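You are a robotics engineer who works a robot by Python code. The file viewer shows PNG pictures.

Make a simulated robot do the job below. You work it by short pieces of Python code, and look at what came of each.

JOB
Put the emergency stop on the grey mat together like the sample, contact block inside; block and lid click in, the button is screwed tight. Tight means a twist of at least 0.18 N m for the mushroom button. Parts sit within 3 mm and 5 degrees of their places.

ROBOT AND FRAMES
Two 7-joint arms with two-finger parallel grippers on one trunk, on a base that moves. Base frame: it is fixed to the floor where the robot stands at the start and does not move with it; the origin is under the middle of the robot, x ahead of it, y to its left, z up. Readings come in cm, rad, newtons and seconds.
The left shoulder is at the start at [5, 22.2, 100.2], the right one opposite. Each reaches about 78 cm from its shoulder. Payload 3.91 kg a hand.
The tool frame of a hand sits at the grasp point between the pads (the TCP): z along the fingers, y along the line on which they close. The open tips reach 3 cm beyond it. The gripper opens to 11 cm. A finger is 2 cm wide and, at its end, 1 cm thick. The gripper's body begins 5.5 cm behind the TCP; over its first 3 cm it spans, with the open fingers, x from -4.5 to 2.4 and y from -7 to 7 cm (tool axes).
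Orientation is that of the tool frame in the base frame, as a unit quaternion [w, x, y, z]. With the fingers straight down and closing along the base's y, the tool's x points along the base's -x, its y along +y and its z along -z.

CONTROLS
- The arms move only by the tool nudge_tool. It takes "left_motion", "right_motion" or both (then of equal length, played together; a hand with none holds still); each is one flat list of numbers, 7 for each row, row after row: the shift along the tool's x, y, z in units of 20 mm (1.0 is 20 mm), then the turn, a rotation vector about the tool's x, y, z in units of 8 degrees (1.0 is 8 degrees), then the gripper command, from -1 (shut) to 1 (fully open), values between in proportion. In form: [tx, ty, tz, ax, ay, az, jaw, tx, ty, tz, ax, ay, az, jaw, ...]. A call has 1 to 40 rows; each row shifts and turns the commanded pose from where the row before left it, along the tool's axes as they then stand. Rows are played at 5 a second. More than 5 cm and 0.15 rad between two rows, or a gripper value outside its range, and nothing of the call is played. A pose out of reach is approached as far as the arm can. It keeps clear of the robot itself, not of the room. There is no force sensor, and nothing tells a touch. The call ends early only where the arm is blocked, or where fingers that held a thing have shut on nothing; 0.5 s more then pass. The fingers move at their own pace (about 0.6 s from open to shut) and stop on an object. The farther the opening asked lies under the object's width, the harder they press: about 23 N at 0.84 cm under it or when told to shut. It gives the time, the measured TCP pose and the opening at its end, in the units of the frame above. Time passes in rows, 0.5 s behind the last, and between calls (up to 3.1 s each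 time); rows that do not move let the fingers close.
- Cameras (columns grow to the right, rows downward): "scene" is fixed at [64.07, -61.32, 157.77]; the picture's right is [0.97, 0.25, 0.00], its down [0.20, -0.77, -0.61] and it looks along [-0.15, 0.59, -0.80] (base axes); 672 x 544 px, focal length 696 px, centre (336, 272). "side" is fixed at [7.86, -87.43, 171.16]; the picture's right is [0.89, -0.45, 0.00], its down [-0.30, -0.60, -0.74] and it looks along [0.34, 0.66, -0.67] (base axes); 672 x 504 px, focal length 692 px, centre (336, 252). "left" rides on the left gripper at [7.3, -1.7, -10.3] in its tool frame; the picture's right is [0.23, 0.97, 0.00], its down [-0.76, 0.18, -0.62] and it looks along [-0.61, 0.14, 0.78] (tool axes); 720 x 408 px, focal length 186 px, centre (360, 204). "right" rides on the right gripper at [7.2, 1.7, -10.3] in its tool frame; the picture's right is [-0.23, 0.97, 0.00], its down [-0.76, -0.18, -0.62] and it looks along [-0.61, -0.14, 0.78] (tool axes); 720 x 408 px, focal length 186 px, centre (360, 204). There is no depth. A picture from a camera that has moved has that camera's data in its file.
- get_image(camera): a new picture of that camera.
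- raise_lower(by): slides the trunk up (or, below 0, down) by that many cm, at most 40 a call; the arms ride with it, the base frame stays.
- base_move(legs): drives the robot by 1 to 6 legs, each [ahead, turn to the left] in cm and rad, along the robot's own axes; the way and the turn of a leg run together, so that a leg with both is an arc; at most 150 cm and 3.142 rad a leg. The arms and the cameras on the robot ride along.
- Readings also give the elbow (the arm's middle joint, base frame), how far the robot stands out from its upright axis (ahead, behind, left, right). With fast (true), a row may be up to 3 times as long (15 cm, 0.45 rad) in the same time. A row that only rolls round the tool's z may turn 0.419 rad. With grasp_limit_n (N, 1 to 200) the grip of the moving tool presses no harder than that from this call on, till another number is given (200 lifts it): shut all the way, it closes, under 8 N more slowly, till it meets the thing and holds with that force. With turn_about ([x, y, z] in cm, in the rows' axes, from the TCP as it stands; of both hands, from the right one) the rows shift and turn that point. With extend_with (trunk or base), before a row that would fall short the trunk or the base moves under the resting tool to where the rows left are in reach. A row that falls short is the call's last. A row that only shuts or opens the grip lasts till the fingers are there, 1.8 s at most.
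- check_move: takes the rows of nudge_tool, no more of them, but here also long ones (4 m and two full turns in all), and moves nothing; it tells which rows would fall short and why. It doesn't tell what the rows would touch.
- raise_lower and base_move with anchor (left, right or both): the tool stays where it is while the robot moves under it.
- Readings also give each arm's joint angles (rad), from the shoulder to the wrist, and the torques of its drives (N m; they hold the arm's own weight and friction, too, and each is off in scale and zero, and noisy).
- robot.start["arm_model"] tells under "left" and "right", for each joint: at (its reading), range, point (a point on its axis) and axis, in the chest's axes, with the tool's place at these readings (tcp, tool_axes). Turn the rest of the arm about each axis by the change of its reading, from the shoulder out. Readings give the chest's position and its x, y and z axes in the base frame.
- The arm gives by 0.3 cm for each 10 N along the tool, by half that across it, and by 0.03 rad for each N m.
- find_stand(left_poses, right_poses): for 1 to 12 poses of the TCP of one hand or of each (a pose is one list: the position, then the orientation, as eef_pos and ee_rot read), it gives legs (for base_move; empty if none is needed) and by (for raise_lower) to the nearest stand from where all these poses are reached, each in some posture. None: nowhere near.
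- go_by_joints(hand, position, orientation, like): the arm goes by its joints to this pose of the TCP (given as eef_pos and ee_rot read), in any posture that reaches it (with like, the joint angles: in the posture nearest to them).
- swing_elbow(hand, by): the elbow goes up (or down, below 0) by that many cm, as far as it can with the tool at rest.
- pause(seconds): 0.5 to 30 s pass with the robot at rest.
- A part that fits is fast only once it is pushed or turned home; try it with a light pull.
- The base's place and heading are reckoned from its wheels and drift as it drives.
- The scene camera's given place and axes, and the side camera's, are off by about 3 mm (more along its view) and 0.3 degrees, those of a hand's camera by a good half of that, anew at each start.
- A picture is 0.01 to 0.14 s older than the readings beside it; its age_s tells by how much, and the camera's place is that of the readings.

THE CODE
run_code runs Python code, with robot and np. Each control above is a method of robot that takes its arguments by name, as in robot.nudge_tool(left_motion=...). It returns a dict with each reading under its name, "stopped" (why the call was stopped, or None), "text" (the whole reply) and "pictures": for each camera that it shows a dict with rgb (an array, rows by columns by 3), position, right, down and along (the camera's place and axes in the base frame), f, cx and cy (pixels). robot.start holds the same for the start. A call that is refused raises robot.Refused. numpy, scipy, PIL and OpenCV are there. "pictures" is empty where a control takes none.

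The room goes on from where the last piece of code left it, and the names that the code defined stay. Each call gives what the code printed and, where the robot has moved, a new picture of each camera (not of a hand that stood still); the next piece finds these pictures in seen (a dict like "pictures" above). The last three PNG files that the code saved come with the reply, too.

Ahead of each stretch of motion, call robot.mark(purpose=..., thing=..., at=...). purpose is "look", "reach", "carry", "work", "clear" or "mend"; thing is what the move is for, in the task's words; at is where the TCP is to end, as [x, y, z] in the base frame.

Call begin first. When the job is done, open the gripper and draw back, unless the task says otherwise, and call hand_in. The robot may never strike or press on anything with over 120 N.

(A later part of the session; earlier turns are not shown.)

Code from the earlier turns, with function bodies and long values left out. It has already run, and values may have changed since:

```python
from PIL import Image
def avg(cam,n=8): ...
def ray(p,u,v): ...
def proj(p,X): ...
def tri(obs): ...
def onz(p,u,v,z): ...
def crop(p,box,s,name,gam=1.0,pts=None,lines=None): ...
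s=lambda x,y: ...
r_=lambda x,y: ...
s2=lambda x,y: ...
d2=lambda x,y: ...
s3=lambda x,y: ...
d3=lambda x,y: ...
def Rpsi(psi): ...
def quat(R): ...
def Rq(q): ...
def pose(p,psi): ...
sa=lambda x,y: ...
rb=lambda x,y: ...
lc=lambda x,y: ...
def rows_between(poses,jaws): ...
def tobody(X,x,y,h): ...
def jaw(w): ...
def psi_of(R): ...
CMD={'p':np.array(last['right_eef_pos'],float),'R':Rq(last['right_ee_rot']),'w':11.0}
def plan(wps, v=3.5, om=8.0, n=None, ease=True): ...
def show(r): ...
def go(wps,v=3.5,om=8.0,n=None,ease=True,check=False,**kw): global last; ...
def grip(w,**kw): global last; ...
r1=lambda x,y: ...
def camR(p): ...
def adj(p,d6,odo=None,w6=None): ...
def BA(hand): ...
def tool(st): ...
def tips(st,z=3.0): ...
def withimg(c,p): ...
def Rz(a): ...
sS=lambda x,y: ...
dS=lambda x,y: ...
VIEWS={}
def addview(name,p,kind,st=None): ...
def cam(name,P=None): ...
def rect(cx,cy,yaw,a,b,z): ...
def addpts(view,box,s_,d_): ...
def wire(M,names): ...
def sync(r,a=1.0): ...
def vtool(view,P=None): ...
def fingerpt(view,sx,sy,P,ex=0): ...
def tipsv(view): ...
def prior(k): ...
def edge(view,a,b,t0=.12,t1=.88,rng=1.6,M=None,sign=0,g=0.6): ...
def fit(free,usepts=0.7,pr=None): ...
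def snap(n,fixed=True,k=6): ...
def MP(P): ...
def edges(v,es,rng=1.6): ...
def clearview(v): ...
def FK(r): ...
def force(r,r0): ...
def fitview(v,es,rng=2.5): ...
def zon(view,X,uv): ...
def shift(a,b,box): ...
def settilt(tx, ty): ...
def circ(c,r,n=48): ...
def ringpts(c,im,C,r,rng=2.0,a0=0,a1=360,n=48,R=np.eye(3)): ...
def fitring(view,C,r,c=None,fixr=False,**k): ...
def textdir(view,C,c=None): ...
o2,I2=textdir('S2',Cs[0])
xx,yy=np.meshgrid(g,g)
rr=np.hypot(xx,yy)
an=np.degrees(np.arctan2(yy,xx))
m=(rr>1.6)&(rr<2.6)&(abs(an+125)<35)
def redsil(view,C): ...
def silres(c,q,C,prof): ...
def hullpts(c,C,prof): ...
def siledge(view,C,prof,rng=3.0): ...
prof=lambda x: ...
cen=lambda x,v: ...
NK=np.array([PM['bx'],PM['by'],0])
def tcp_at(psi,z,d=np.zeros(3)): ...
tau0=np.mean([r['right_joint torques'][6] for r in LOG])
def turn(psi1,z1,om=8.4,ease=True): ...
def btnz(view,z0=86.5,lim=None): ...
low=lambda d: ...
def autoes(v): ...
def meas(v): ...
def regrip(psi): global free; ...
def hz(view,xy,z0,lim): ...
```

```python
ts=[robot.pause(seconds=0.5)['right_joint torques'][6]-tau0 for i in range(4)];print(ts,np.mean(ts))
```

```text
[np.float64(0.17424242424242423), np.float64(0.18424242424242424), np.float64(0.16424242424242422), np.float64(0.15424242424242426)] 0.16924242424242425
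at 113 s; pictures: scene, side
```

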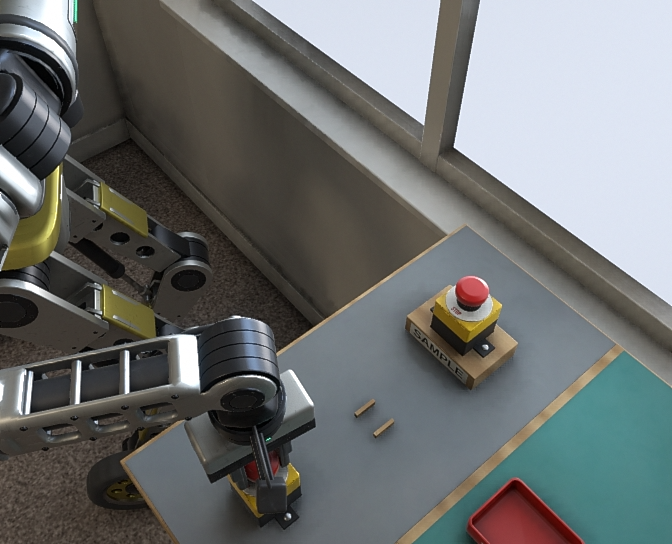

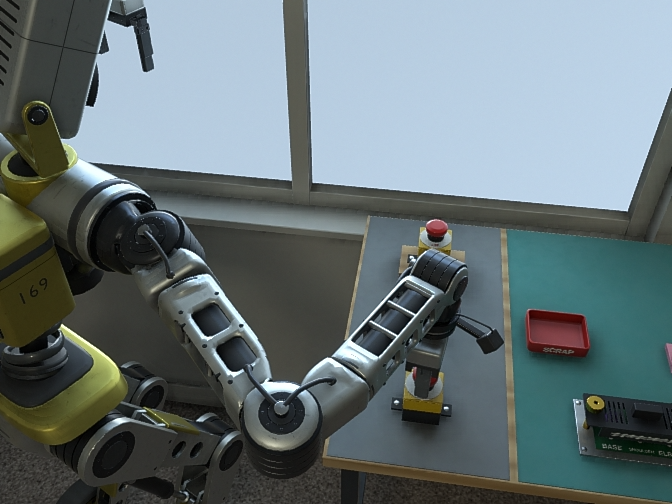

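```python
r=turn(-255,CMD['p'][2]-0.03)
ts=[robot.pause(seconds=0.5)['right_joint torques'][6]-tau0 for i in range(2)];print(ts)
snap(40);meas('R40')
crop(cam('D40'),(385,345,465,430),12,'c.png',0.7)
crop(cam('R40'),(295,90,435,220),8,'a.png',0.7)
```

```text
6 rows every row is in reach
t 114.4 stop None pos [49.54, -35.22, 89.51] err [-0.141  0.023  0.29 ] psi 105.69 tilt [ 0.183 -0.138] open 3.76
   q [1.967, 1.998, -1.881, 1.946, -1.703, 1.677, 1.735] tau [1.99, -3.68, 6.55, 0.72, 0.04, 0.09, 0.57] elb [22.79, -45.71, 105.72] chest 110.34
F [-0.549  0.02   1.468] twist 0.38
[np.float64(0.25424242424242427), np.float64(0.25424242424242427)]
view 40 [ 49.658 -35.437  89.552] [-0.023 -0.195  0.332] psi 105.67 [ 0.175 -0.209]
R40 tcp [ 49.611 -35.293  89.57 ] collar z 86.35 head [ 49.615 -35.149  86.199]
at 115 s; pictures: scene, right, side, c.png, a.png
```

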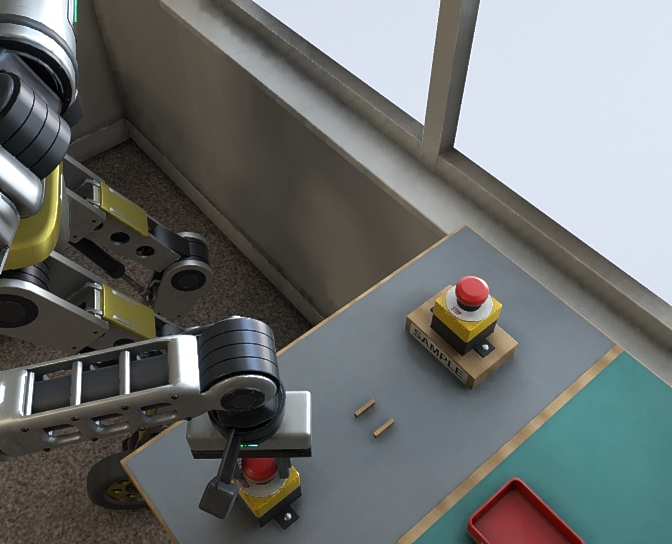

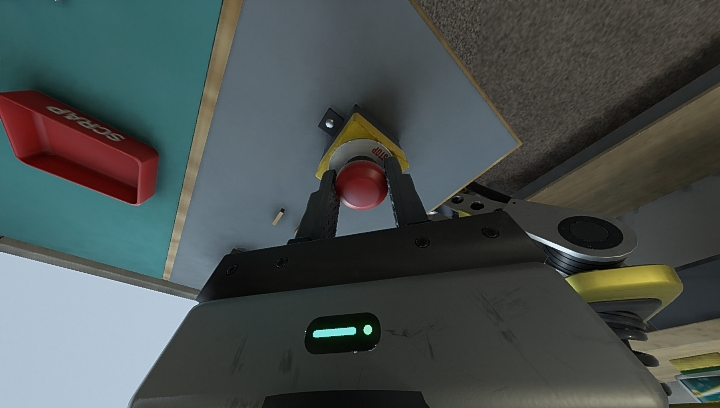

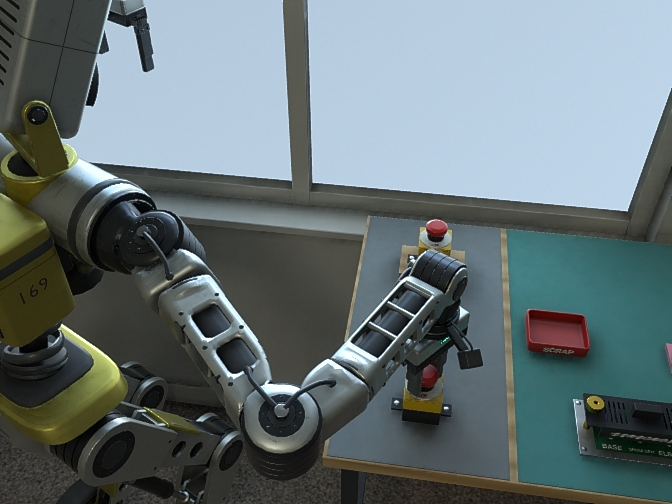

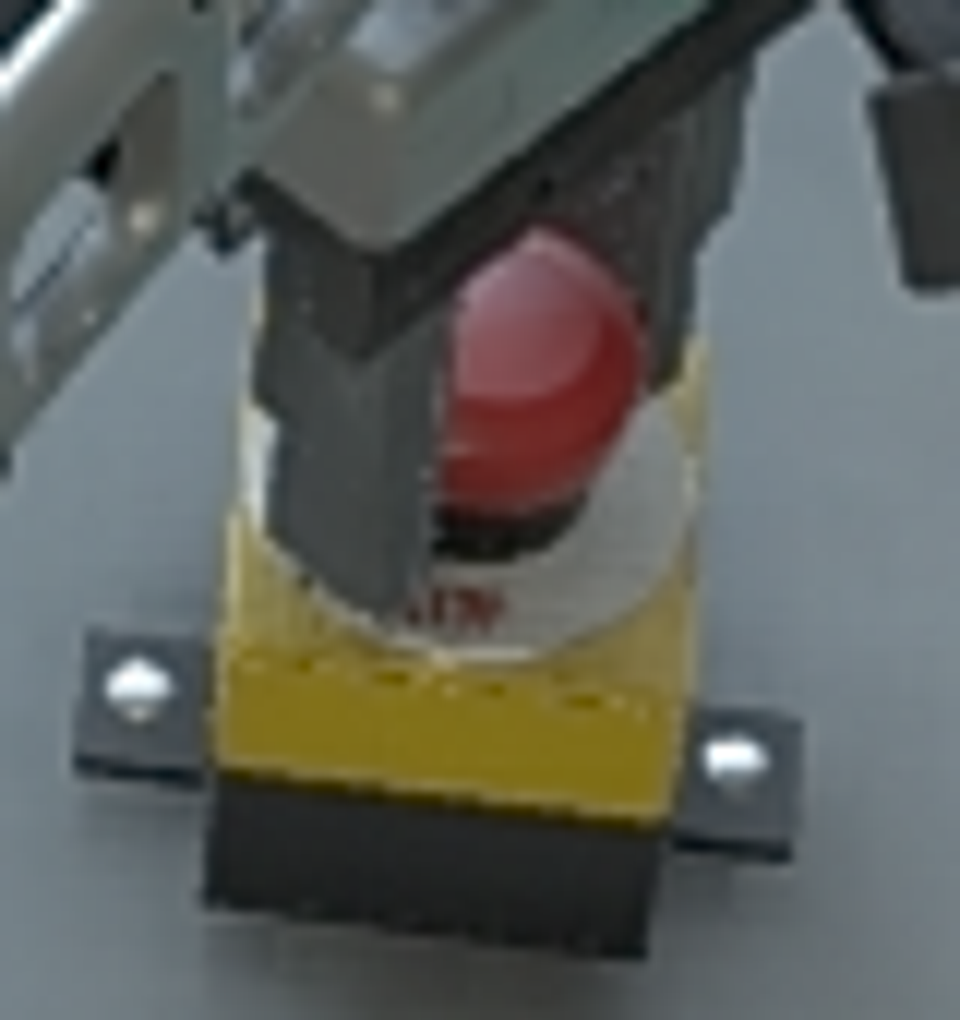

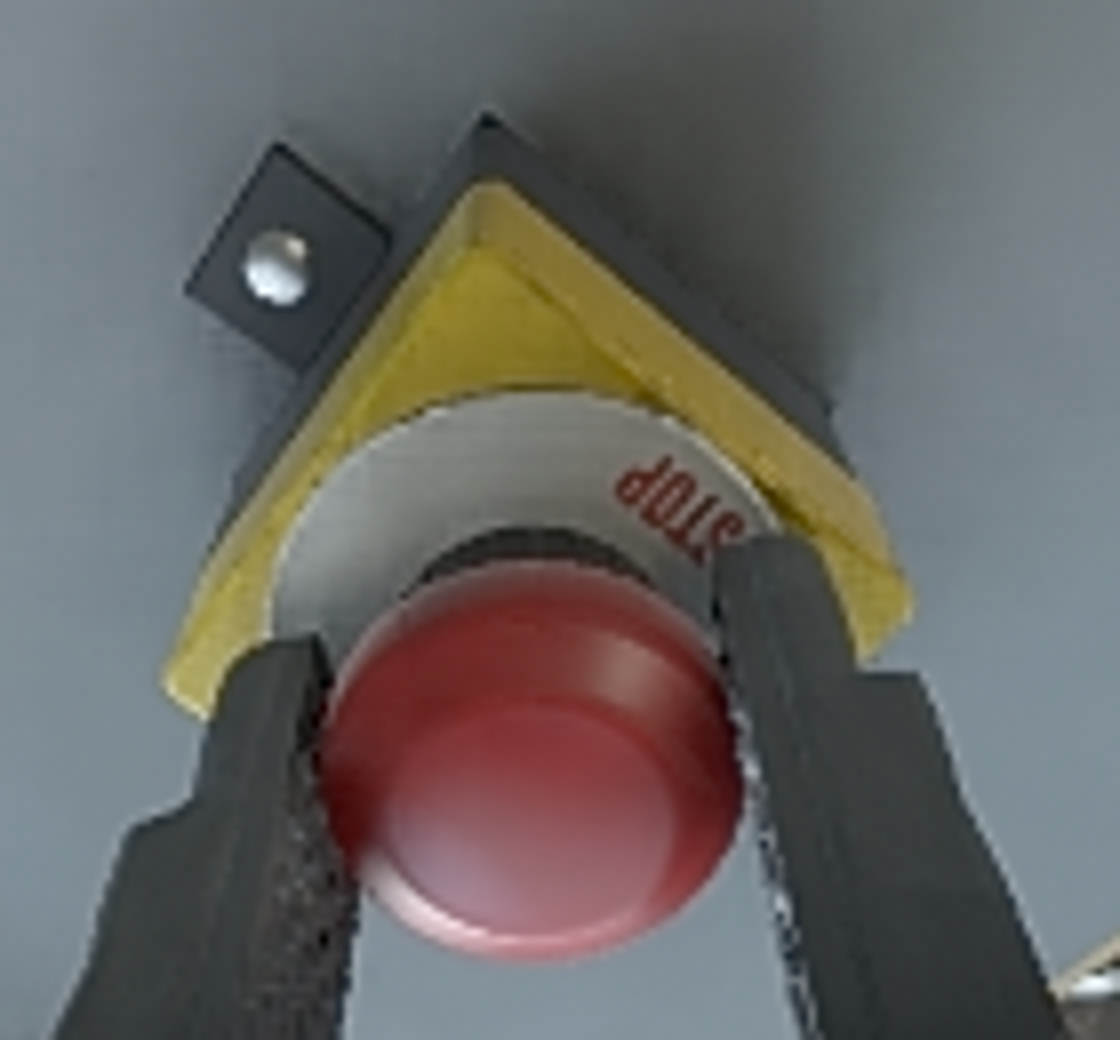

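```python
robot.mark(purpose='clear',thing='mushroom button',at=[50,-24,98])
grip(6.5,grasp_limit_n=200)
r=go([([49.7,-35.0,94.0],-255,9.0),([50.5,-24,98],-255,11.0)],v=2.6,check=True)
snap(41)
Cp=fitring('S41',[49.61,-35.27,86.25],2.8,a0=160,a1=430);print('plate',Cp,'base',NK)
o,I=textdir('S41',Cp[0]);red=I[...,0]-I[...,1];w=np.clip(red-np.median(red[m])-8,0,None)*m;print('STOP',np.degrees(np.arctan2((w*yy).sum(),(w*xx).sum())))
print(hz('D41',NK,86.3,low))
print('lid shift',shift(VIEWS['D21']['im'],VIEWS['D41']['im'],(400,402,446,416)),shift(VIEWS['S21']['im'],VIEWS['S41']['im'],(250,503,275,522)))
crop(cam('S41'),(200,255,540,544),4,'a.png',0.8)
crop(cam('D41'),(370,205,490,440),6,'b.png',0.8)
```

```text
t 116.0 stop None pos [49.54, -35.23, 89.5] err [-0.141  0.013  0.28 ] psi 105.27 tilt [ 0.022 -0.161] open 6.44
   q [1.967, 1.998, -1.881, 1.946, -1.703, 1.677, 1.745] tau [2.49, -4.54, 6.34, 0.79, 0.02, -0.03, 0.22] elb [22.79, -45.71, 105.72] chest 110.35
9 rows every row is in reach
t 118.2 stop None pos [50.15, -23.88, 98.25] err [-0.35  0.12  0.25] psi 104.95 tilt [ 0.273 -0.209] open 10.85
   q [1.827, 1.698, -1.553, 2.079, -1.471, 1.824, 2.175] tau [5.03, -2.15, 5.74, -0.39, 0.14, 0.02, 0.15] elb [30.58, -43.61, 109.79] chest 110.19
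view 41 [ 50.375 -24.041  98.245] [-0.125 -0.041  0.245] psi 105.09 [ 0.409 -0.189]
plate (array([ 49.593, -35.26 ,  86.25 ]), np.float64(2.83), 0.045, 45) base [ 49.611 -35.273   0.   ]
STOP -142.38622445781107
[86.049 86.237 89.183]
lid shift [-0.177  0.089] [-0.272  0.225]
at 118 s; pictures: scene, right, side, a.png, b.png
```

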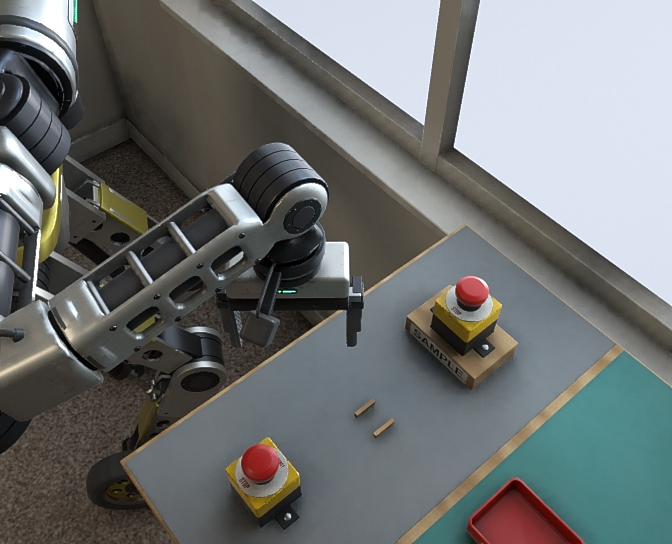

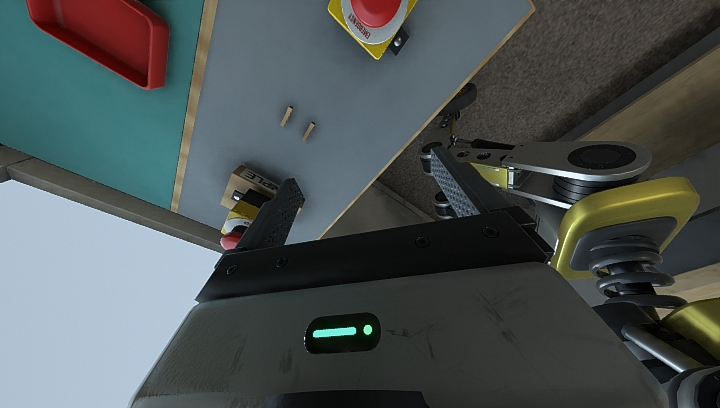

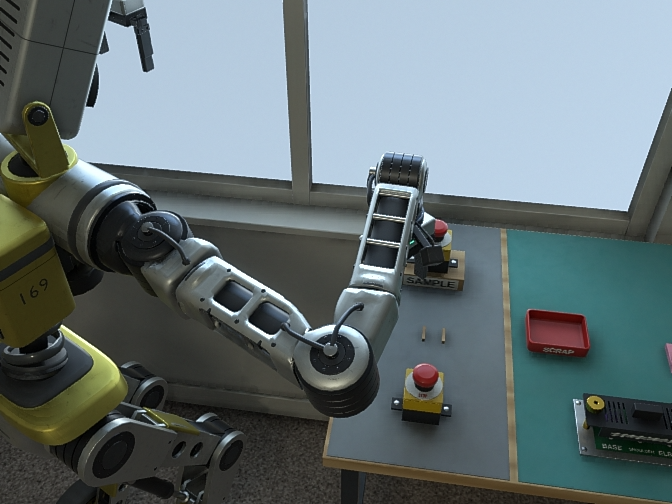

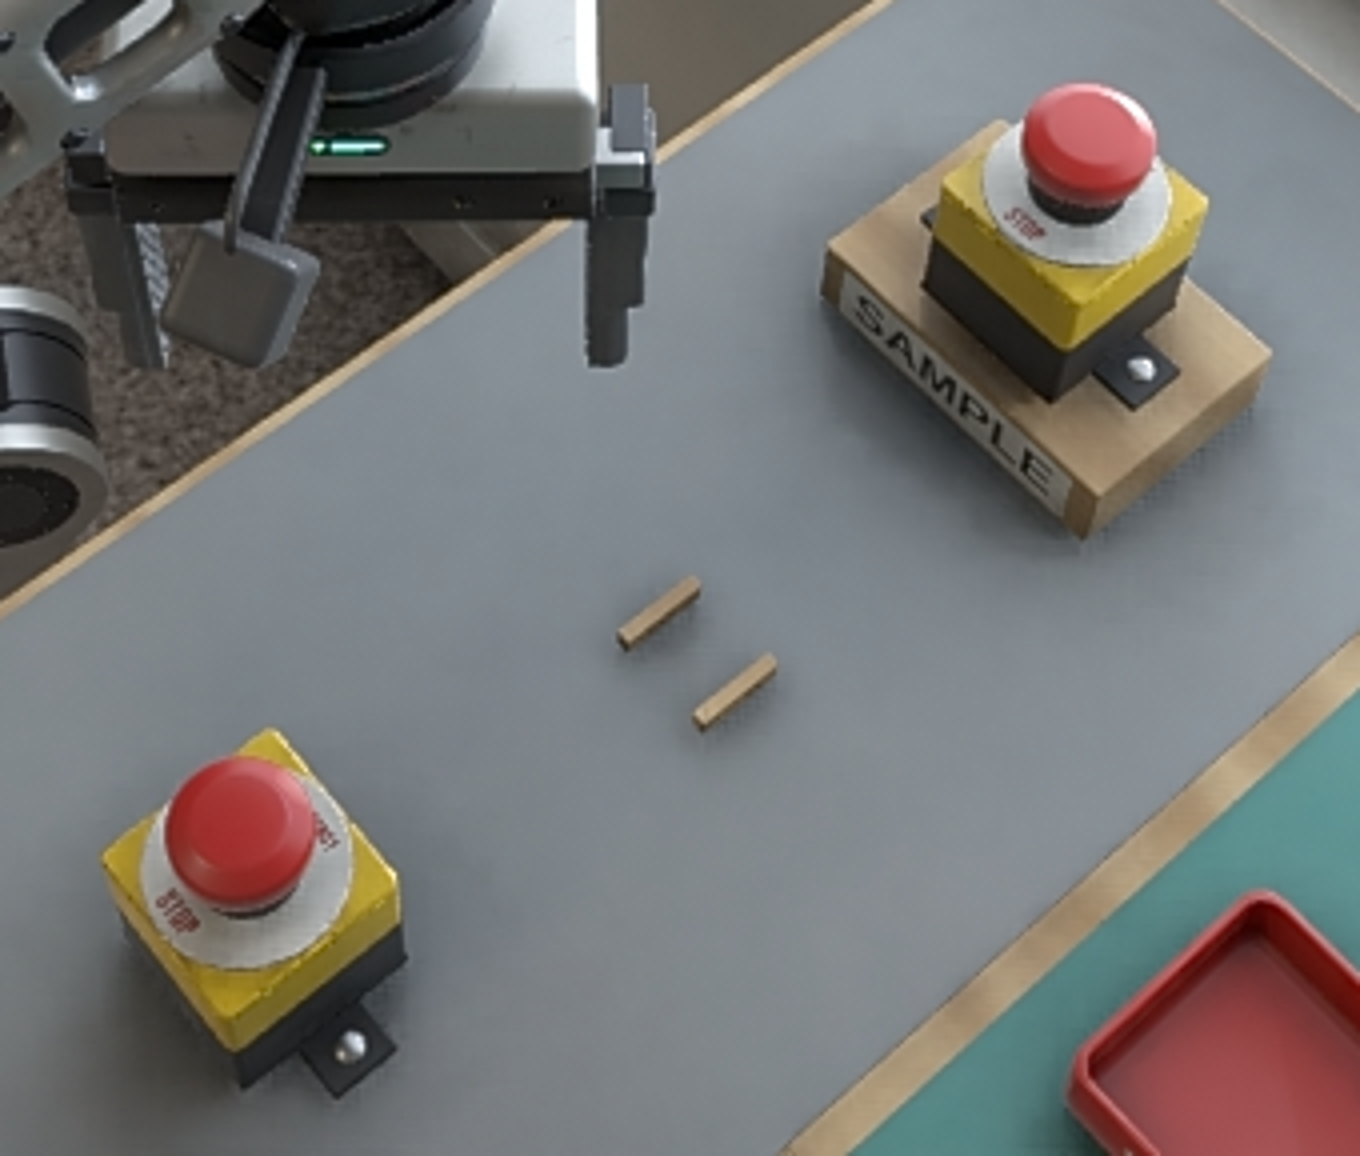

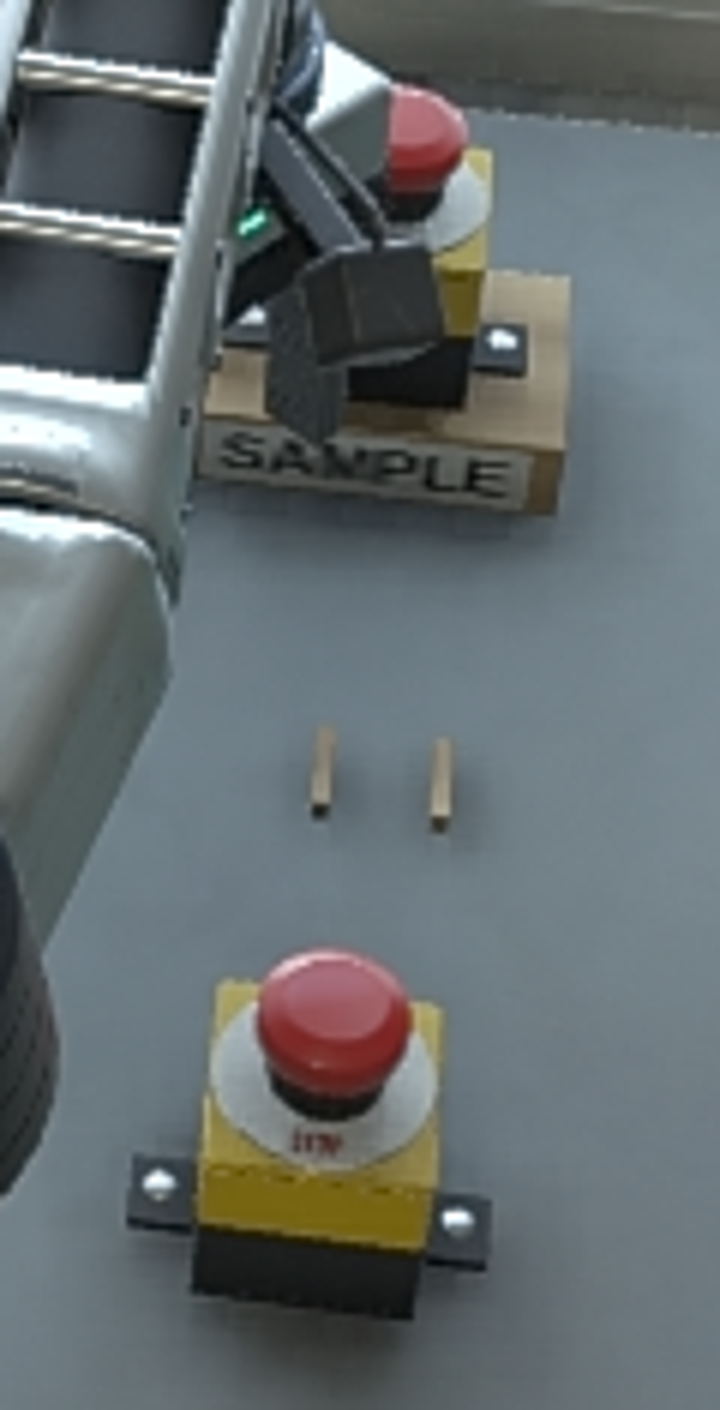

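```python
Is=[]
for v,ctr in [('S24',-125),('S41',-125),('D24',-125),('D41',-125),('R41',55)]:
    C=fitring(v,[49.61,-35.27,86.25],2.8,fixr=True,a0=ctr-90,a1=ctr+110,rng=3)[0]
    o,I=textdir(v,C);Is.append(I);mm=(rr>1.95)&(rr<2.6)&(abs(an-ctr)<(24 if ctr<0 else 35));red=I[...,0]-I[...,1];w=np.clip(red-np.percentile(red[mm],25)-8,0,None)*mm
    print(v,C,np.degrees(np.arctan2((w*yy).sum(),(w*xx).sum())))
Image.fromarray(np.clip(np.hstack([Is[0],Is[1],I2])[::-1],0,255).astype(np.uint8)).resize((1500,500),Image.BICUBIC).save('a.png')
```

```text
S24 [ 49.611 -35.262  86.25 ] -125.07392392395354
S41 [ 49.585 -35.294  86.25 ] -124.86206016074622
D24 [ 49.592 -35.232  86.25 ] -125.10912950912528
D41 [ 49.511 -35.287  86.25 ] -121.02690357769295
R41 [ 49.736 -35.203  86.25 ] 54.462835124391034
at 118 s; pictures: a.png
```

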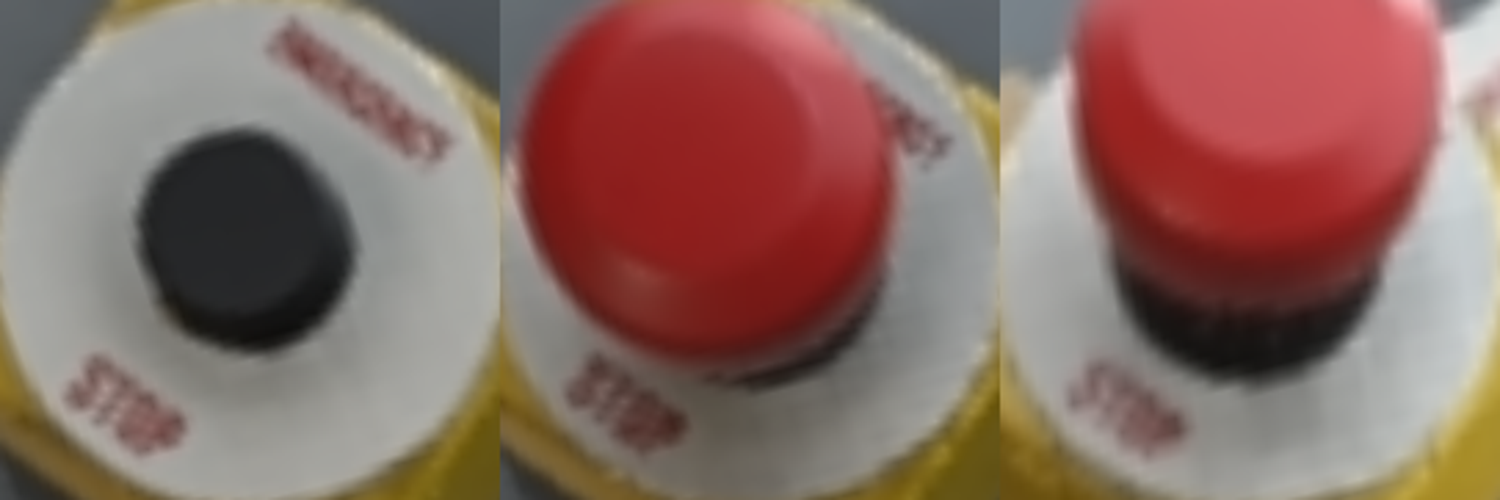

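Request:
hand_in()

```text
Handed in.
```

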